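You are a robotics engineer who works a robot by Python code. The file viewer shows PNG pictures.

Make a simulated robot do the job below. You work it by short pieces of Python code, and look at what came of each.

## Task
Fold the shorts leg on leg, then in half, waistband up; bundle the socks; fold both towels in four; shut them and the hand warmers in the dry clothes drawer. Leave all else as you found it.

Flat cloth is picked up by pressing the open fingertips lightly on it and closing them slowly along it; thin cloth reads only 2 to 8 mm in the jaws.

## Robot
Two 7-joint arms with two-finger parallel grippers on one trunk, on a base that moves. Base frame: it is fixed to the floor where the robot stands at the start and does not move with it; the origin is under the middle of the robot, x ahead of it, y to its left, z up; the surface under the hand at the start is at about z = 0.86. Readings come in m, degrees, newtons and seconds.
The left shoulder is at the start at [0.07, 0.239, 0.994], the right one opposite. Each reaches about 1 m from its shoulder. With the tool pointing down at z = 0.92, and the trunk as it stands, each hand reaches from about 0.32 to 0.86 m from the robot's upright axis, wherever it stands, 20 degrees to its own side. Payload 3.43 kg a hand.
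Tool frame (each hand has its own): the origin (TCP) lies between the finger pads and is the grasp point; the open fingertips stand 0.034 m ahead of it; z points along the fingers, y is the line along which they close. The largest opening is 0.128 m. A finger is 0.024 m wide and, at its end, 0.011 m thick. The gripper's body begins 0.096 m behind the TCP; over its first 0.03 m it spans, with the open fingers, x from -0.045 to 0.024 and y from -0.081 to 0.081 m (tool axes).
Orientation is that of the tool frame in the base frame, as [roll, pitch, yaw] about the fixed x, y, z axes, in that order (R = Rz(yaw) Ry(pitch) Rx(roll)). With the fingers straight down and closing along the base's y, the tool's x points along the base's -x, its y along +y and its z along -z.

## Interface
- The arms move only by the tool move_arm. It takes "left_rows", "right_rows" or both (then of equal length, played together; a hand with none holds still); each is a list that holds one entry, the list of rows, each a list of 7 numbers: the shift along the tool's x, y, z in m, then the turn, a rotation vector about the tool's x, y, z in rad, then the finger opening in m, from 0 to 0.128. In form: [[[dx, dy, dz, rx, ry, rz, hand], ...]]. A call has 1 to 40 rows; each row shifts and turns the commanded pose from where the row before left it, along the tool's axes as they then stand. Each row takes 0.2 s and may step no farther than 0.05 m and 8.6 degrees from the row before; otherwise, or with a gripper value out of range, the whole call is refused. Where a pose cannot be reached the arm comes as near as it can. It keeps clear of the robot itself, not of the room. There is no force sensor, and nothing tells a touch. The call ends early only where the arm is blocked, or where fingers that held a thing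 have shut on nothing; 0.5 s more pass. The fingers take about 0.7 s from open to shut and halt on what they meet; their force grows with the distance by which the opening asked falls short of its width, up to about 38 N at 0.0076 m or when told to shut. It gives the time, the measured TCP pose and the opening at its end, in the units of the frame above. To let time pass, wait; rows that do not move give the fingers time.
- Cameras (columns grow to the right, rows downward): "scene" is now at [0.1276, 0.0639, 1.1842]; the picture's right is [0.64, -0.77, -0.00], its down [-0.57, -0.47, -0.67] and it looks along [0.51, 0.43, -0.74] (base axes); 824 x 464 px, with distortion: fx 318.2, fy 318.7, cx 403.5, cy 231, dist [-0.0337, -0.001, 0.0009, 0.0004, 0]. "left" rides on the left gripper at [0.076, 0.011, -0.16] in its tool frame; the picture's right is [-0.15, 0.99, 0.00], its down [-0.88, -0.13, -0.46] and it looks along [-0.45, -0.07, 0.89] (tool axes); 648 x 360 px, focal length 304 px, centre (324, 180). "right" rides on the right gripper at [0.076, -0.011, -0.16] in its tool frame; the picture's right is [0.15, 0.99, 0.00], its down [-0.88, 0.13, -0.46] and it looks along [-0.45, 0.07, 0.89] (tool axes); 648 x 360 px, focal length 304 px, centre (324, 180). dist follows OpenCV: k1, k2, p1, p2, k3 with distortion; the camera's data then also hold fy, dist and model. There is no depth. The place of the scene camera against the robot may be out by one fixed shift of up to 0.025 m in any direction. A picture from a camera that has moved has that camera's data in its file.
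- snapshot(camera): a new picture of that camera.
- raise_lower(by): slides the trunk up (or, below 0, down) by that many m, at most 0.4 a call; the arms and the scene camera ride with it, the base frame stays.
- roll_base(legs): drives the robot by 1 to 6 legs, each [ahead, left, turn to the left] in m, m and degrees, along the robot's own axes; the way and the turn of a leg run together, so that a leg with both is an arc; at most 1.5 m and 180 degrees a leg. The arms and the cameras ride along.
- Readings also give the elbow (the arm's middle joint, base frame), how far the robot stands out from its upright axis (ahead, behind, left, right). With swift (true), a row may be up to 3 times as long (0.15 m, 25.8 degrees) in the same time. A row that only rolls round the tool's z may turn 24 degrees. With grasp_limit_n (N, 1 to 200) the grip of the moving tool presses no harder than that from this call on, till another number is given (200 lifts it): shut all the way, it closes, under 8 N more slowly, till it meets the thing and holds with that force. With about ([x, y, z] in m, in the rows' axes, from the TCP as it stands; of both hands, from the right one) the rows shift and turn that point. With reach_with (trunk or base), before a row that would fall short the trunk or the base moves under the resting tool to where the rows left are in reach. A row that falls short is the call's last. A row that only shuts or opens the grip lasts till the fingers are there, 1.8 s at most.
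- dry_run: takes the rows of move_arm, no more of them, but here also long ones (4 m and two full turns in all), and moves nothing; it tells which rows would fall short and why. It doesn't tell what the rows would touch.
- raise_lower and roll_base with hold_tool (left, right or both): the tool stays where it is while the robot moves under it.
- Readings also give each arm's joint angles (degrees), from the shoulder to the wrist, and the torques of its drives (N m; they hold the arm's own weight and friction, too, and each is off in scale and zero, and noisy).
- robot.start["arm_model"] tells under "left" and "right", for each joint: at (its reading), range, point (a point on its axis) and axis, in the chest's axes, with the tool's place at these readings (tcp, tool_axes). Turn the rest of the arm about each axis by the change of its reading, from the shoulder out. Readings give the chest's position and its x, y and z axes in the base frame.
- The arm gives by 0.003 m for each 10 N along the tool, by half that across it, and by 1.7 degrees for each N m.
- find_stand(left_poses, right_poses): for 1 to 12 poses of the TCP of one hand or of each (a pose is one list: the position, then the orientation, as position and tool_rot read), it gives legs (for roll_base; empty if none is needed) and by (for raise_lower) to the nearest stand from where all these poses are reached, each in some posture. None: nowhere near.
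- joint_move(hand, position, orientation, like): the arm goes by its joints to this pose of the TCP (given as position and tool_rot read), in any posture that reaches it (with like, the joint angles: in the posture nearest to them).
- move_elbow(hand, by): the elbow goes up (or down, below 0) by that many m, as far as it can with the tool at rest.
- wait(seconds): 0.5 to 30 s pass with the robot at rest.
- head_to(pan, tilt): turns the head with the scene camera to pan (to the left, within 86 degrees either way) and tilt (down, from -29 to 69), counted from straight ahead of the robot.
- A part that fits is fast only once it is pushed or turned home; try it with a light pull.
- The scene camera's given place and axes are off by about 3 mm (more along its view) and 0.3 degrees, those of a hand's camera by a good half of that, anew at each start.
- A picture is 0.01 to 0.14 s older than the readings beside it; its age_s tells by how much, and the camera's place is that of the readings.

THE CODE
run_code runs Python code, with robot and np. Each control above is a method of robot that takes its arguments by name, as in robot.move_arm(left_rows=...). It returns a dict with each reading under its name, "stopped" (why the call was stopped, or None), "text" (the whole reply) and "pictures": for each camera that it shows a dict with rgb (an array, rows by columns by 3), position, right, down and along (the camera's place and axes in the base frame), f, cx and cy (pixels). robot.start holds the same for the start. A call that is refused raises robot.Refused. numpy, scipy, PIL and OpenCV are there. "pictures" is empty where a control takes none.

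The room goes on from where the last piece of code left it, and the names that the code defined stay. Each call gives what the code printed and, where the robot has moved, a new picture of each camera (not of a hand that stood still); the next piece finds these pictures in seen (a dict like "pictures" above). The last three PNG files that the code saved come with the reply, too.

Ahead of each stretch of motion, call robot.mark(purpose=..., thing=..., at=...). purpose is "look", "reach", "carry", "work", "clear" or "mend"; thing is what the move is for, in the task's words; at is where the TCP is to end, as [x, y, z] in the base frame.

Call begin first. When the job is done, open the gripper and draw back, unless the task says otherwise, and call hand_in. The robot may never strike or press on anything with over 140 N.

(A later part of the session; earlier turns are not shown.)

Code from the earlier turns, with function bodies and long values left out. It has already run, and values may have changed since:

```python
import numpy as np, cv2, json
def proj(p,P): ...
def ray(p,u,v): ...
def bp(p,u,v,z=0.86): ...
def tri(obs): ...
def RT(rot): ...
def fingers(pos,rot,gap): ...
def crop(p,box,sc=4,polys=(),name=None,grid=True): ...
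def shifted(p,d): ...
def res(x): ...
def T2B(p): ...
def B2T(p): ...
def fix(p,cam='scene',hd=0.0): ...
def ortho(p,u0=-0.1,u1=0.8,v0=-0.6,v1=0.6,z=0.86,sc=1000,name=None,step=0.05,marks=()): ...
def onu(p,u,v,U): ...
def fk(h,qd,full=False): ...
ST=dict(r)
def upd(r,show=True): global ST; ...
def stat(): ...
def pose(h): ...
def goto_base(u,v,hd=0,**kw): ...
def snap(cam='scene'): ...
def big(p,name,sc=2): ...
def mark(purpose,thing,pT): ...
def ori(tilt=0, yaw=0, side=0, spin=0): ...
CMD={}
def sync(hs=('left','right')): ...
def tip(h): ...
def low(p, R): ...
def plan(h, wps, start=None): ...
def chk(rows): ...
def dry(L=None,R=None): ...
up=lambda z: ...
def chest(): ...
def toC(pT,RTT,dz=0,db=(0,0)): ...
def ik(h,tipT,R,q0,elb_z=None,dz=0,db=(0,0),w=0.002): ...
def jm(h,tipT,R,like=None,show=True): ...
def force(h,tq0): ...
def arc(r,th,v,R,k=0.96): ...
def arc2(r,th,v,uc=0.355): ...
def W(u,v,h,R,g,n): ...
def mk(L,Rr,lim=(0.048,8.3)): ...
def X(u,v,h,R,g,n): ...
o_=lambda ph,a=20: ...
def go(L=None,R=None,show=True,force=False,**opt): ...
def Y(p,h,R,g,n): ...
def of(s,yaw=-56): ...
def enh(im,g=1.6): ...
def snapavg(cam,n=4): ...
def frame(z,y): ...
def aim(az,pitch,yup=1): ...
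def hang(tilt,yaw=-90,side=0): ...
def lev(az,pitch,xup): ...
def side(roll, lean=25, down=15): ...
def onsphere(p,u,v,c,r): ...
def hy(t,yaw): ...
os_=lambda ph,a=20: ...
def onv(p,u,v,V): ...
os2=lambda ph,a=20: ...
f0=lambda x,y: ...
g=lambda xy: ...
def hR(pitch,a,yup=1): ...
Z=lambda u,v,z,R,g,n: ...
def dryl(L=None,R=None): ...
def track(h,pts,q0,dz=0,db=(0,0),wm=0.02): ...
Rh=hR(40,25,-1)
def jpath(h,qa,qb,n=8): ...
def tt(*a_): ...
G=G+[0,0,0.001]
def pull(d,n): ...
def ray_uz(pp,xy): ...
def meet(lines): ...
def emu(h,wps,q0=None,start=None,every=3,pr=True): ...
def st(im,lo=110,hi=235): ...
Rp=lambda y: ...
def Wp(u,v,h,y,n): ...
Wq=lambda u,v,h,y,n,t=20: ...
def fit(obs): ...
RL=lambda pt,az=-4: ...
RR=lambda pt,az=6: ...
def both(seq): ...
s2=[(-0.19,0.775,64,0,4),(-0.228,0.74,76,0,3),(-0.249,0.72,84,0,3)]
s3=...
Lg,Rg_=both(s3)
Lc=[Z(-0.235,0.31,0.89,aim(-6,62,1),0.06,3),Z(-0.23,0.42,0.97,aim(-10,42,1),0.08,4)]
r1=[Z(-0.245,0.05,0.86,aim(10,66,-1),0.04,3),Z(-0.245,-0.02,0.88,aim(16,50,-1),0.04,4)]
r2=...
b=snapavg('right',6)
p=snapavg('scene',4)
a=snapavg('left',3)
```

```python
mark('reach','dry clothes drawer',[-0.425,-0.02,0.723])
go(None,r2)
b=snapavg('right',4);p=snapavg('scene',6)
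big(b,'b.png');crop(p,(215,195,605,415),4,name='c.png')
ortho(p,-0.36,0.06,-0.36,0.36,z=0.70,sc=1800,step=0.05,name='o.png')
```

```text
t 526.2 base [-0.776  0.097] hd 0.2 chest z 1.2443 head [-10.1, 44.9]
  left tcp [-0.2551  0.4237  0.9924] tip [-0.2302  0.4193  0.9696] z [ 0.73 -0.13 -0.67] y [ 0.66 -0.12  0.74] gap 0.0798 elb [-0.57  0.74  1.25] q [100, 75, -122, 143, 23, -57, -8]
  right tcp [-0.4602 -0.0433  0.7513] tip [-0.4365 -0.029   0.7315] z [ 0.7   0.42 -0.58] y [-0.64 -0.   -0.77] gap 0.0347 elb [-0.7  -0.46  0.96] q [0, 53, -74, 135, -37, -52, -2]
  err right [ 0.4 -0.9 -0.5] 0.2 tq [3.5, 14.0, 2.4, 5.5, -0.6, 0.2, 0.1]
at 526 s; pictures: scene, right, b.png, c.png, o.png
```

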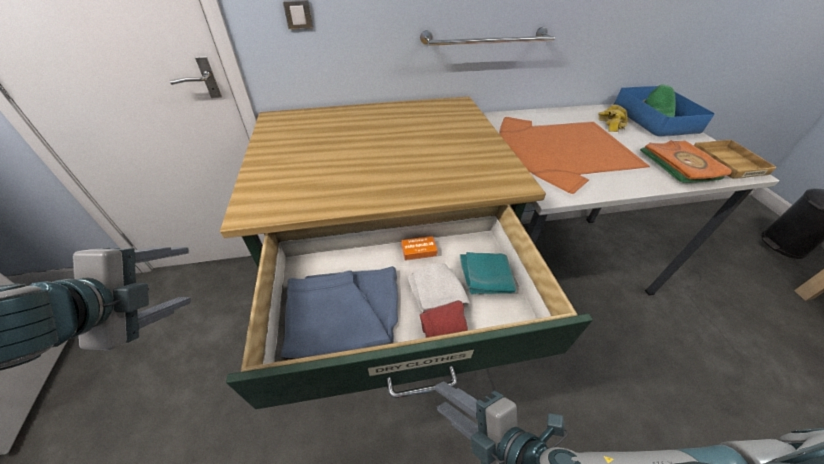

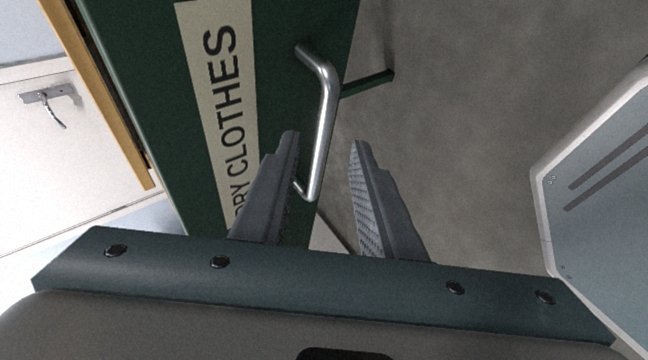

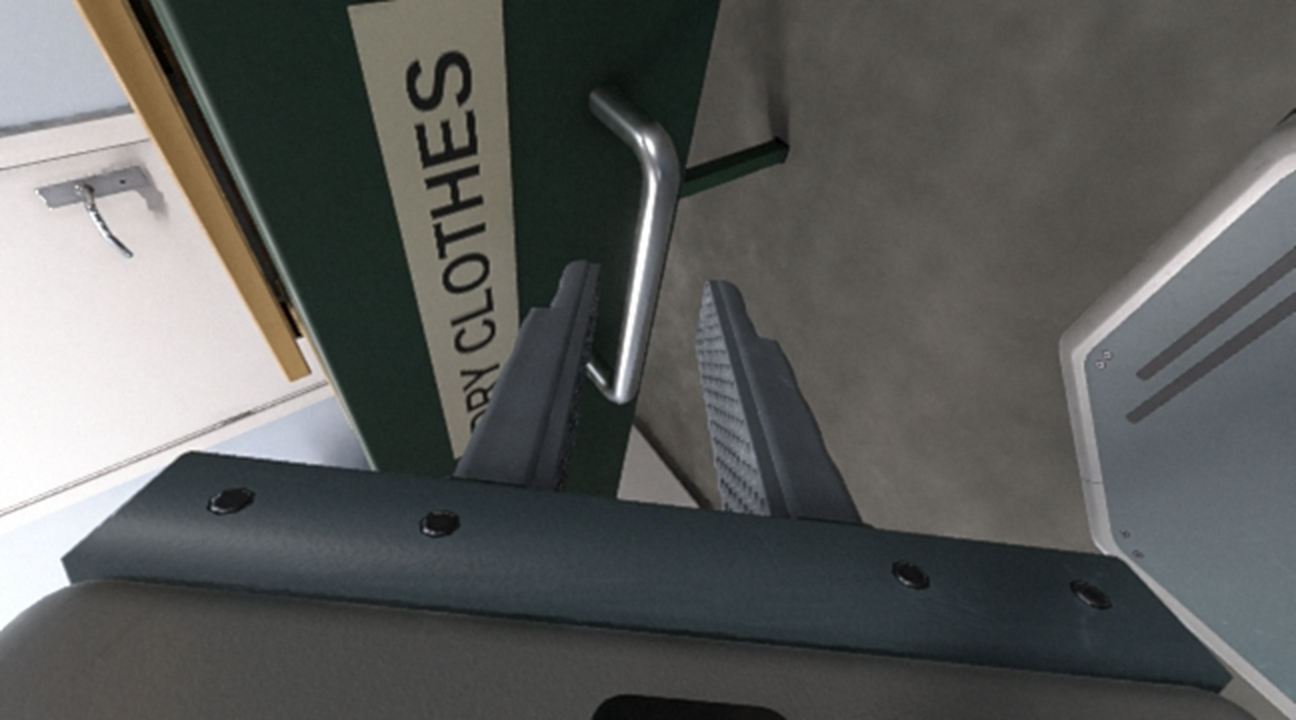

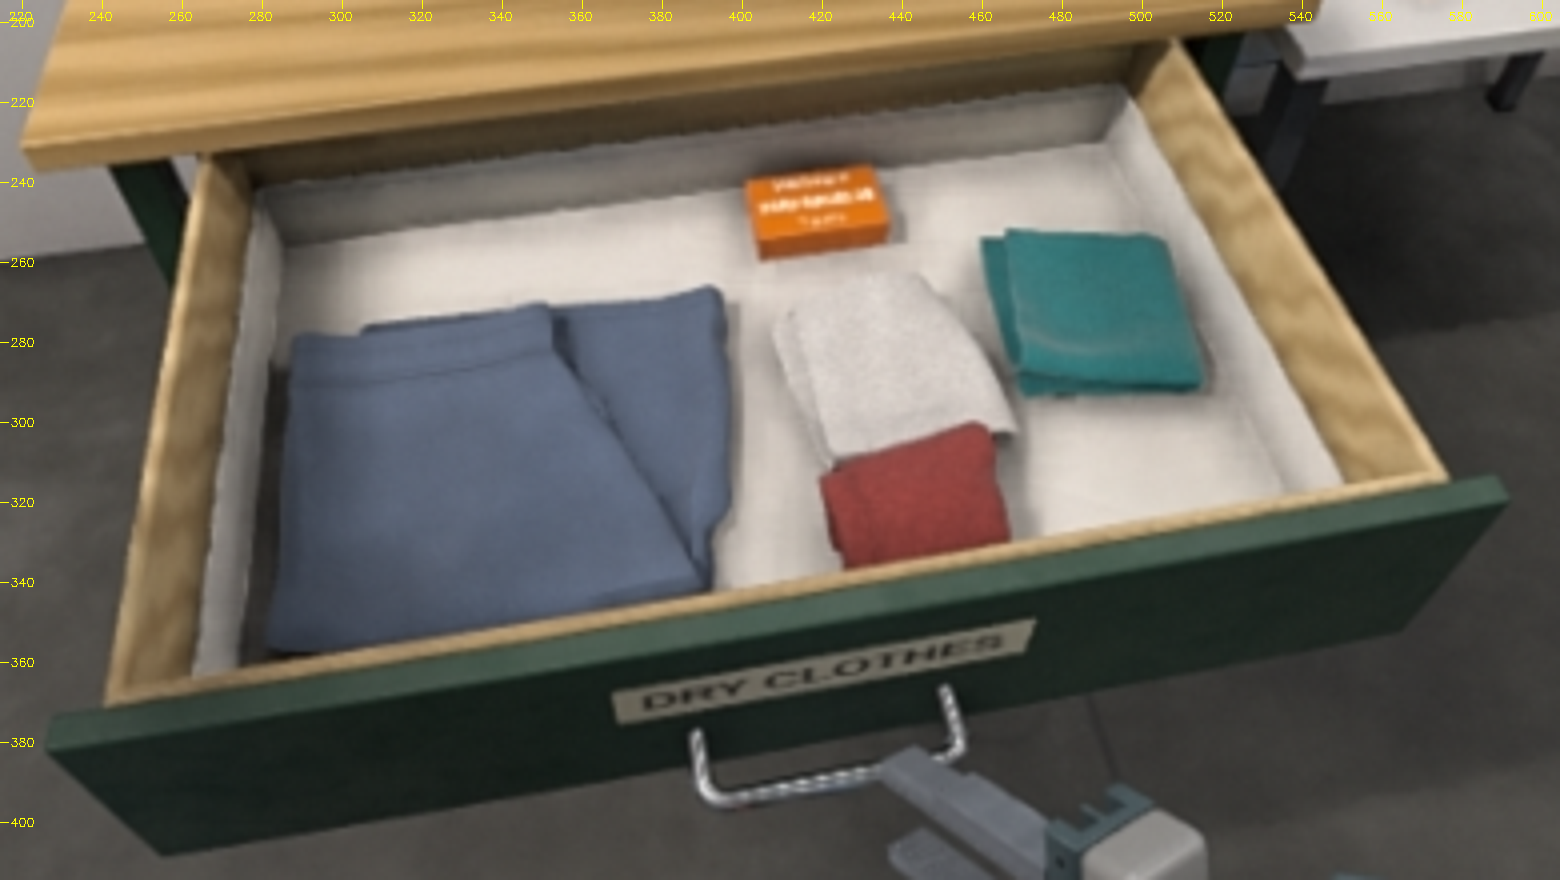

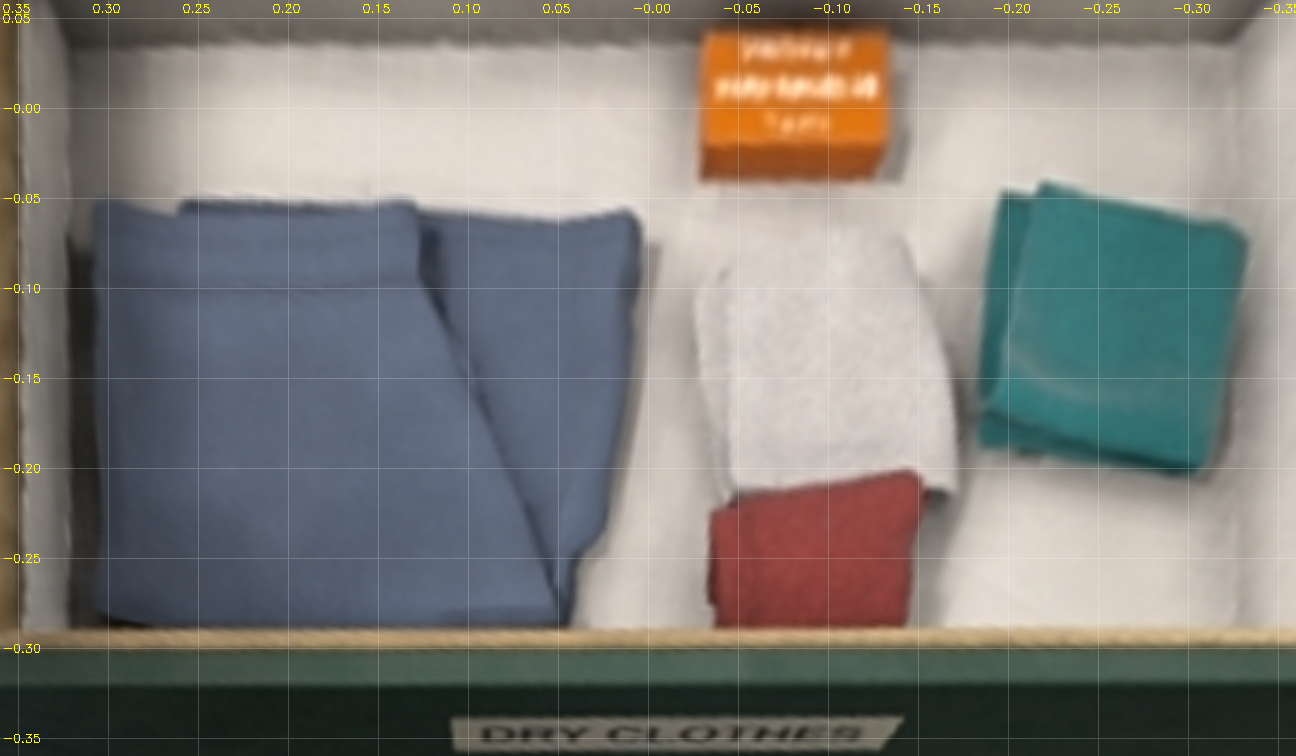

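```python
print([onu(b,*g(xy),-0.411).round(4).tolist() for xy in[(655,200),(630,350)]])
print(tt((b,*g((597,99))),(p,450.5,366)))
Gn=G+[-0.39,-0.002,0]
go(None,[(Gn-Rh[:,2]*0.015,Rh,0.03,2),(Gn,Rh,0.028,2),(Gn,Rh,0.014,1),(Gn,Rh,0.0,1),(Gn,Rh,0.0,1)])
push=[(Gn+[0.03,0,0],Rh,0,3),(Gn+[0.34,0,0],Rh,0,12),(Gn+[0.38,0,0],Rh,0,3)]
emu('right',push,every=6)
if 0.008<ST['right_finger_gap']<0.015:
    mark('work','dry clothes drawer',[-0.033,-0.02,0.723])
    go(None,push)
```

```text
[[-0.411, -0.0472, 0.712], [-0.411, 0.0378, 0.7114]]
(array([-0.3769, -0.0712,  0.7185]), [[-3.3, -4.1], [-0.7, 1.4]])
t 528.5 base [-0.776  0.097] hd 0.2 chest z 1.2443 head [-10.1, 44.9]
  left tcp [-0.255   0.4242  0.9922] tip [-0.2301  0.4197  0.9694] z [ 0.73 -0.13 -0.67] y [ 0.66 -0.11  0.74] gap 0.0798 elb [-0.57  0.74  1.25] q [100, 75, -122, 143, 23, -57, -8]
  right tcp [-0.423  -0.0225  0.7232] tip [-0.3994 -0.0083  0.7033] z [ 0.7   0.42 -0.58] y [-0.64 -0.01 -0.77] gap 0.0117 elb [-0.67 -0.44  0.94] q [4, 48, -73, 128, -33, -50, -4]
  err right [ 0.9 -1.1  0.4] 0.5 tq [3.5, 13.6, 2.1, 4.0, -0.2, 0.2, 0.4]
6 [16, 46, -73, 121, -20, -46, -6] 0.0 elb [-0.61 -0.43  0.94] wr [-0.5  -0.12  0.86]
12 [36, 40, -76, 99, 0, -34, -12] 0.0 elb [-0.49 -0.39  0.97] wr [-0.32 -0.12  0.86]
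18 [48, 33, -82, 80, 12, -23, -16] 0.0 elb [-0.42 -0.34  1.  ] wr [-0.21 -0.12  0.86]
t 532.5 base [-0.776  0.097] hd 0.2 chest z 1.244 head [-10.1, 44.9]
  left tcp [-0.2553  0.4242  0.9926] tip [-0.2305  0.4197  0.9698] z [ 0.73 -0.13 -0.67] y [ 0.66 -0.12  0.74] gap 0.0798 elb [-0.57  0.75  1.25] q [100, 75, -122, 143, 23, -57, -9]
  right tcp [-0.0487 -0.0216  0.7226] tip [-0.0254 -0.0068  0.7027] z [ 0.69  0.44 -0.58] y [-0.65 -0.01 -0.76] gap 0.0117 elb [-0.43 -0.35  1.  ] q [48, 34, -82, 81, 13, -22, -17]
  err right [-4.8 -0.2 -0.2] 0.9 tq [34.1, 7.2, 8.2, 0.6, -0.9, -0.6, 0.3]
at 533 s; pictures: scene, right
```

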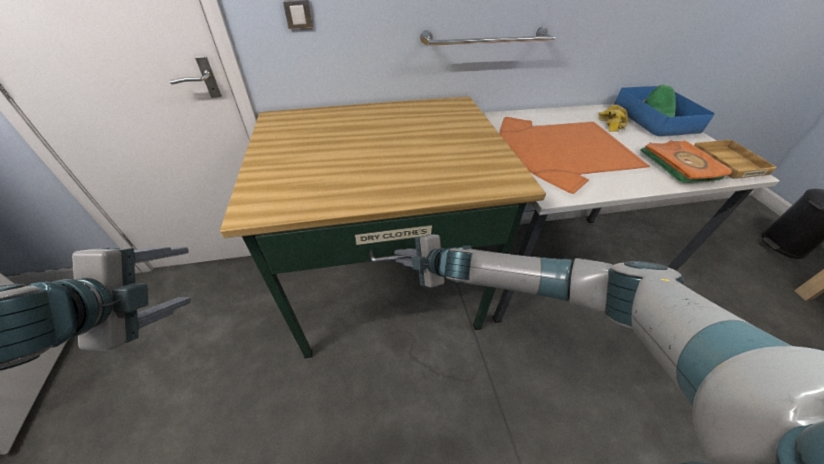

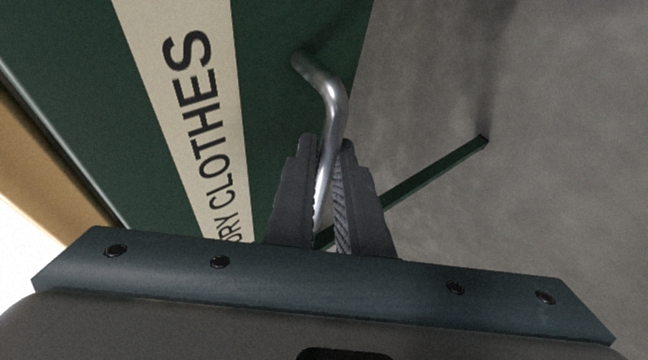

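```python
for d in(0.396,0.402):
    rows,out=plan('right',[(Gn+[d,0,0],Rh,0,3)])
    r=upd(robot.move_arm(right_rows=[rows]),False);CMD['right']=out[-1][:2]
    P_,R_=pose('right');print(d,'tip',(P_+R_[:,2]*0.034).round(4),'err',((P_-CMD['right'][0])*1000).round(1),r['stopped'],np.round(ST['right_joint torques'],1))
b=snapavg('right',3);big(b,'b.png')
```

```text
0.396 tip [-0.0098 -0.0068  0.7026] err [-5.3 -0.2 -0.3] None [35.6  6.5  8.6 -0.3 -0.4 -0.6  0.4]
0.402 tip [-0.0094 -0.0068  0.7026] err [-10.8  -0.1  -0.3] None [42.8  5.9  9.7 -2.3 -1.3 -0.6  0.2]
at 535 s; pictures: scene, right, b.png
```

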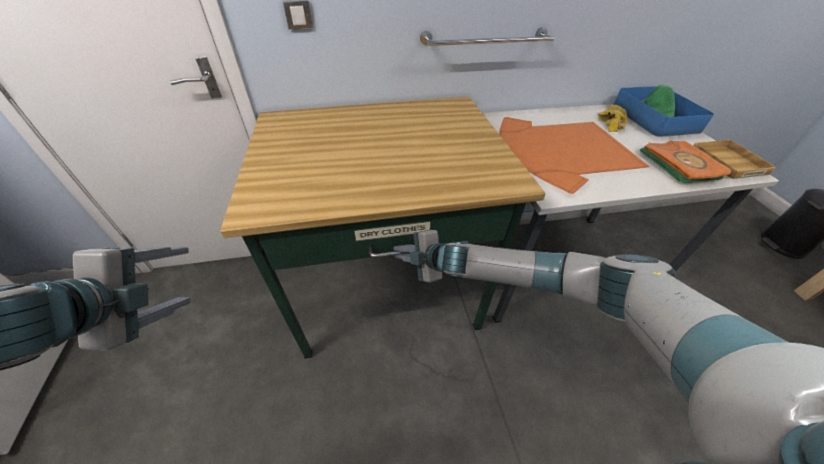

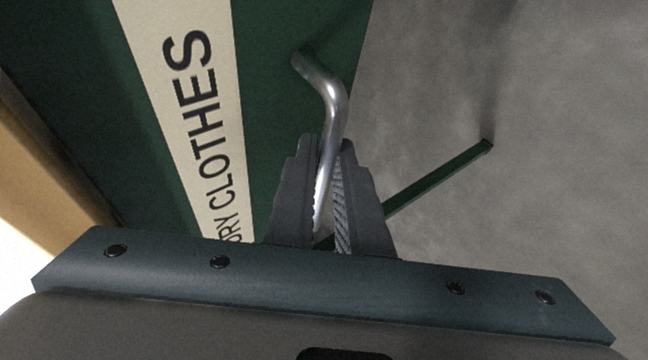

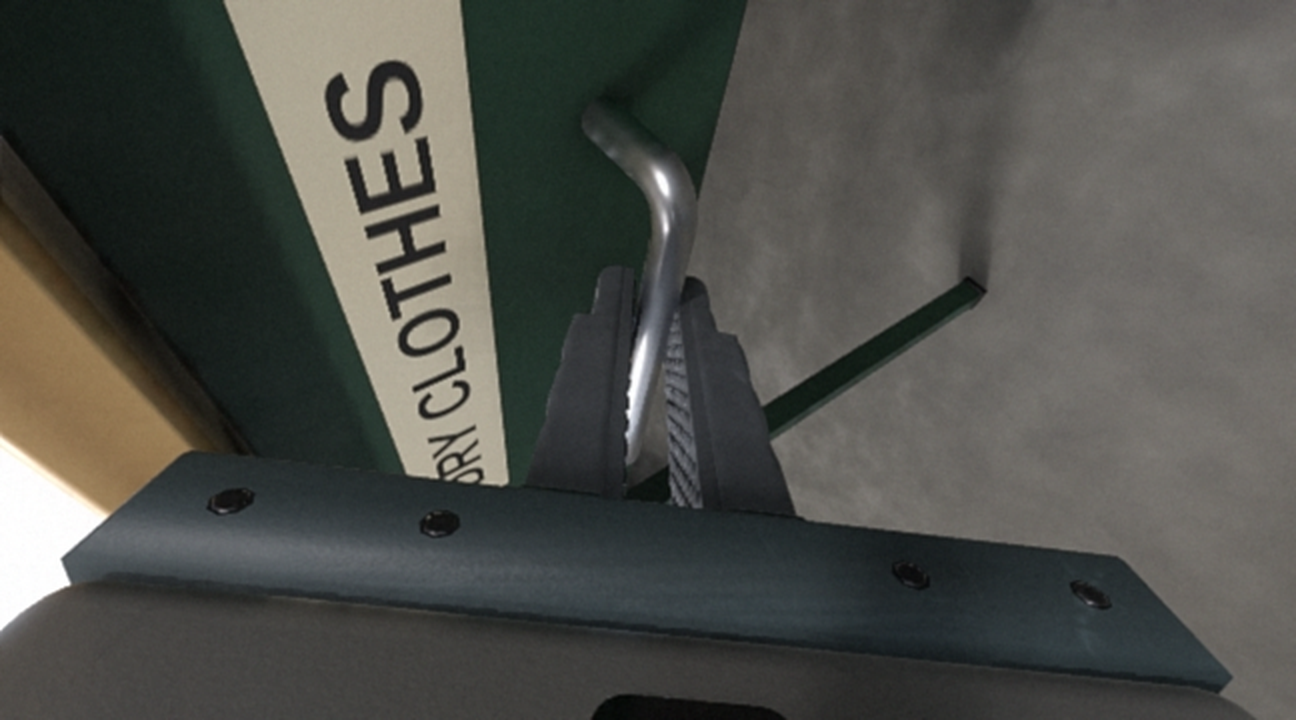

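```python
Gc=Gn+[0.391,0,0]
mark('clear','dry clothes drawer',[-0.27,-0.17,0.86])
go(None,[(Gc,Rh,0.0,1),(Gc,Rh,0.028,2),(Gc-Rh[:,2]*0.04,Rh,0.036,2),Z(-0.13,-0.08,0.775,Rh,0.06,3),Z(-0.245,-0.155,0.84,hR(35,25,-1),0.08,4)])
p=snapavg('scene',6);big(p,'s.png')
print('label',[onu(p,*xy,0.013).round(3).tolist() for xy in[(355,231),(430,222)]])
crop(p,(215,195,560,300),4,name='c.png')
```

```text
t 537.7 base [-0.776  0.097] hd 0.2 chest z 1.245 head [-10.1, 44.9]
  left tcp [-0.2545  0.4235  0.9923] tip [-0.2297  0.419   0.9695] z [ 0.73 -0.13 -0.67] y [ 0.66 -0.12  0.74] gap 0.0798 elb [-0.57  0.75  1.25] q [100, 75, -122, 143, 23, -57, -8]
  right tcp [-0.2697 -0.1701  0.8575] tip [-0.2444 -0.1558  0.8398] z [ 0.74  0.42 -0.52] y [-0.58  0.   -0.82] gap 0.0803 elb [-0.62 -0.54  1.1 ] q [27, 71, -69, 130, -9, -32, -2]
  err right [ 0.6 -0.8 -0.2] 0.2 tq [12.2, 19.5, 5.4, 3.6, -0.4, 0.2, 0.1]
label [[0.013, 0.105, 0.791], [0.013, -0.113, 0.791]]
at 538 s; pictures: scene, right, s.png, c.png
```

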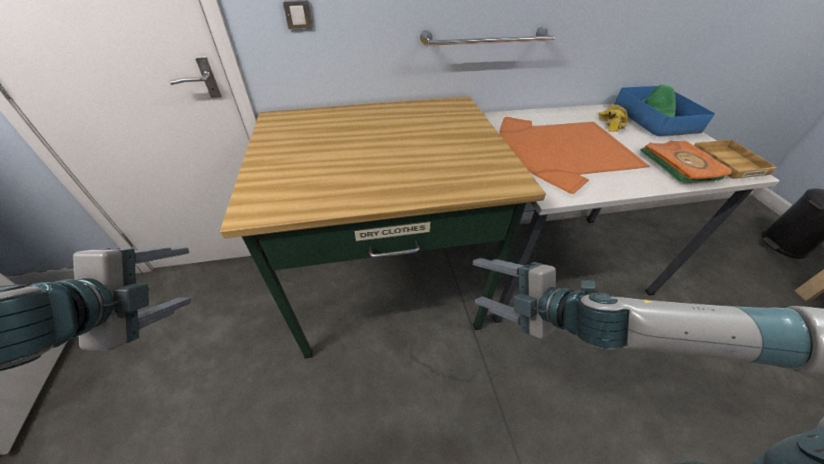

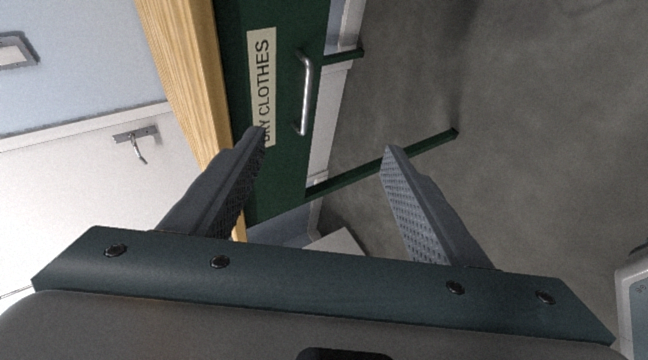

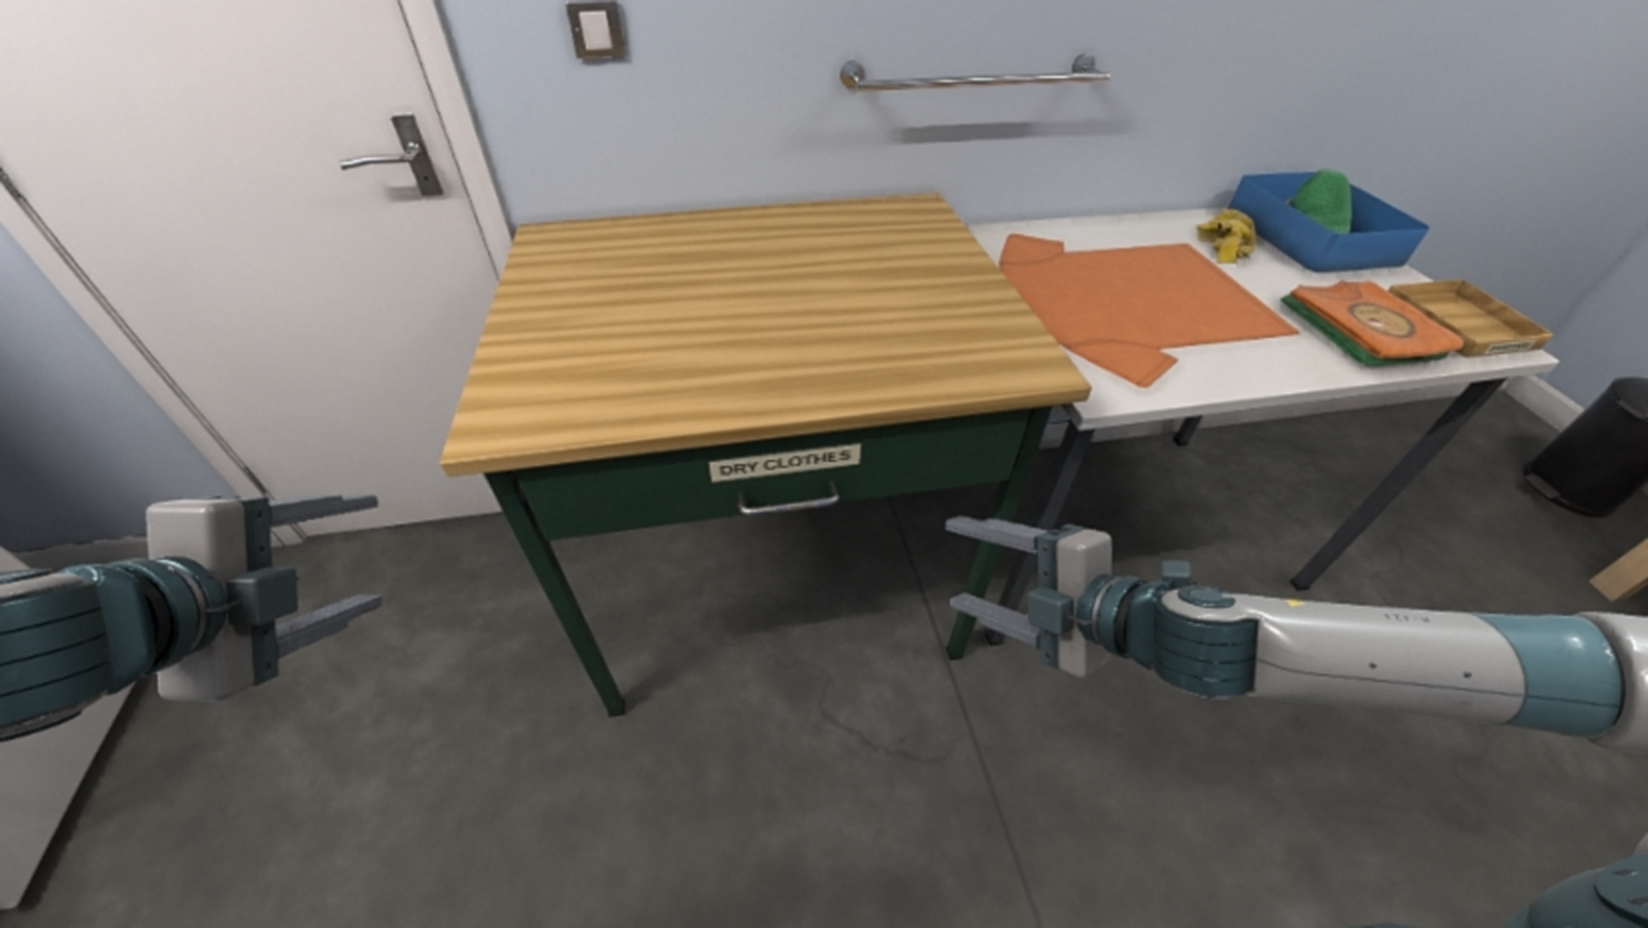

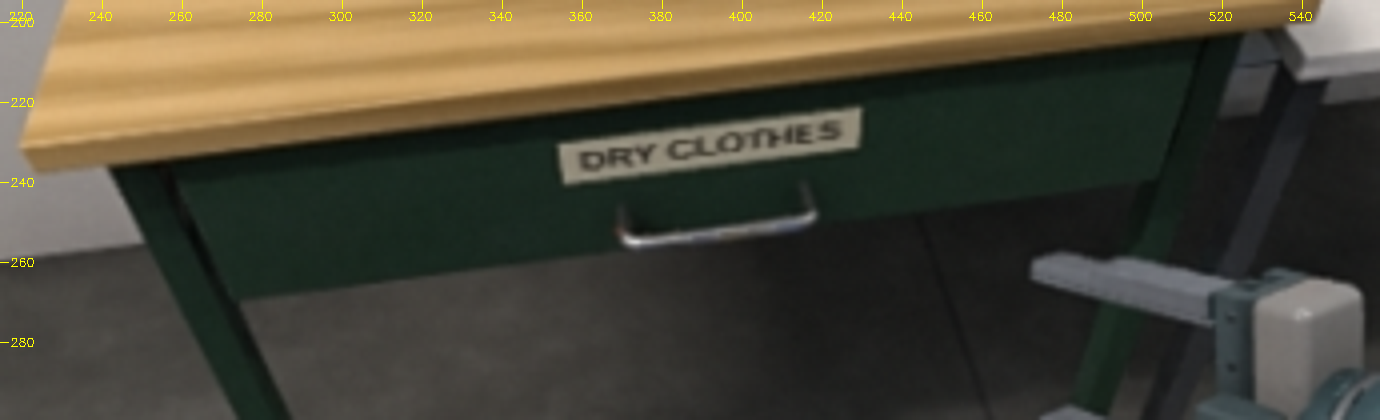

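Request:
hand_in()

```text
Handed in.
```

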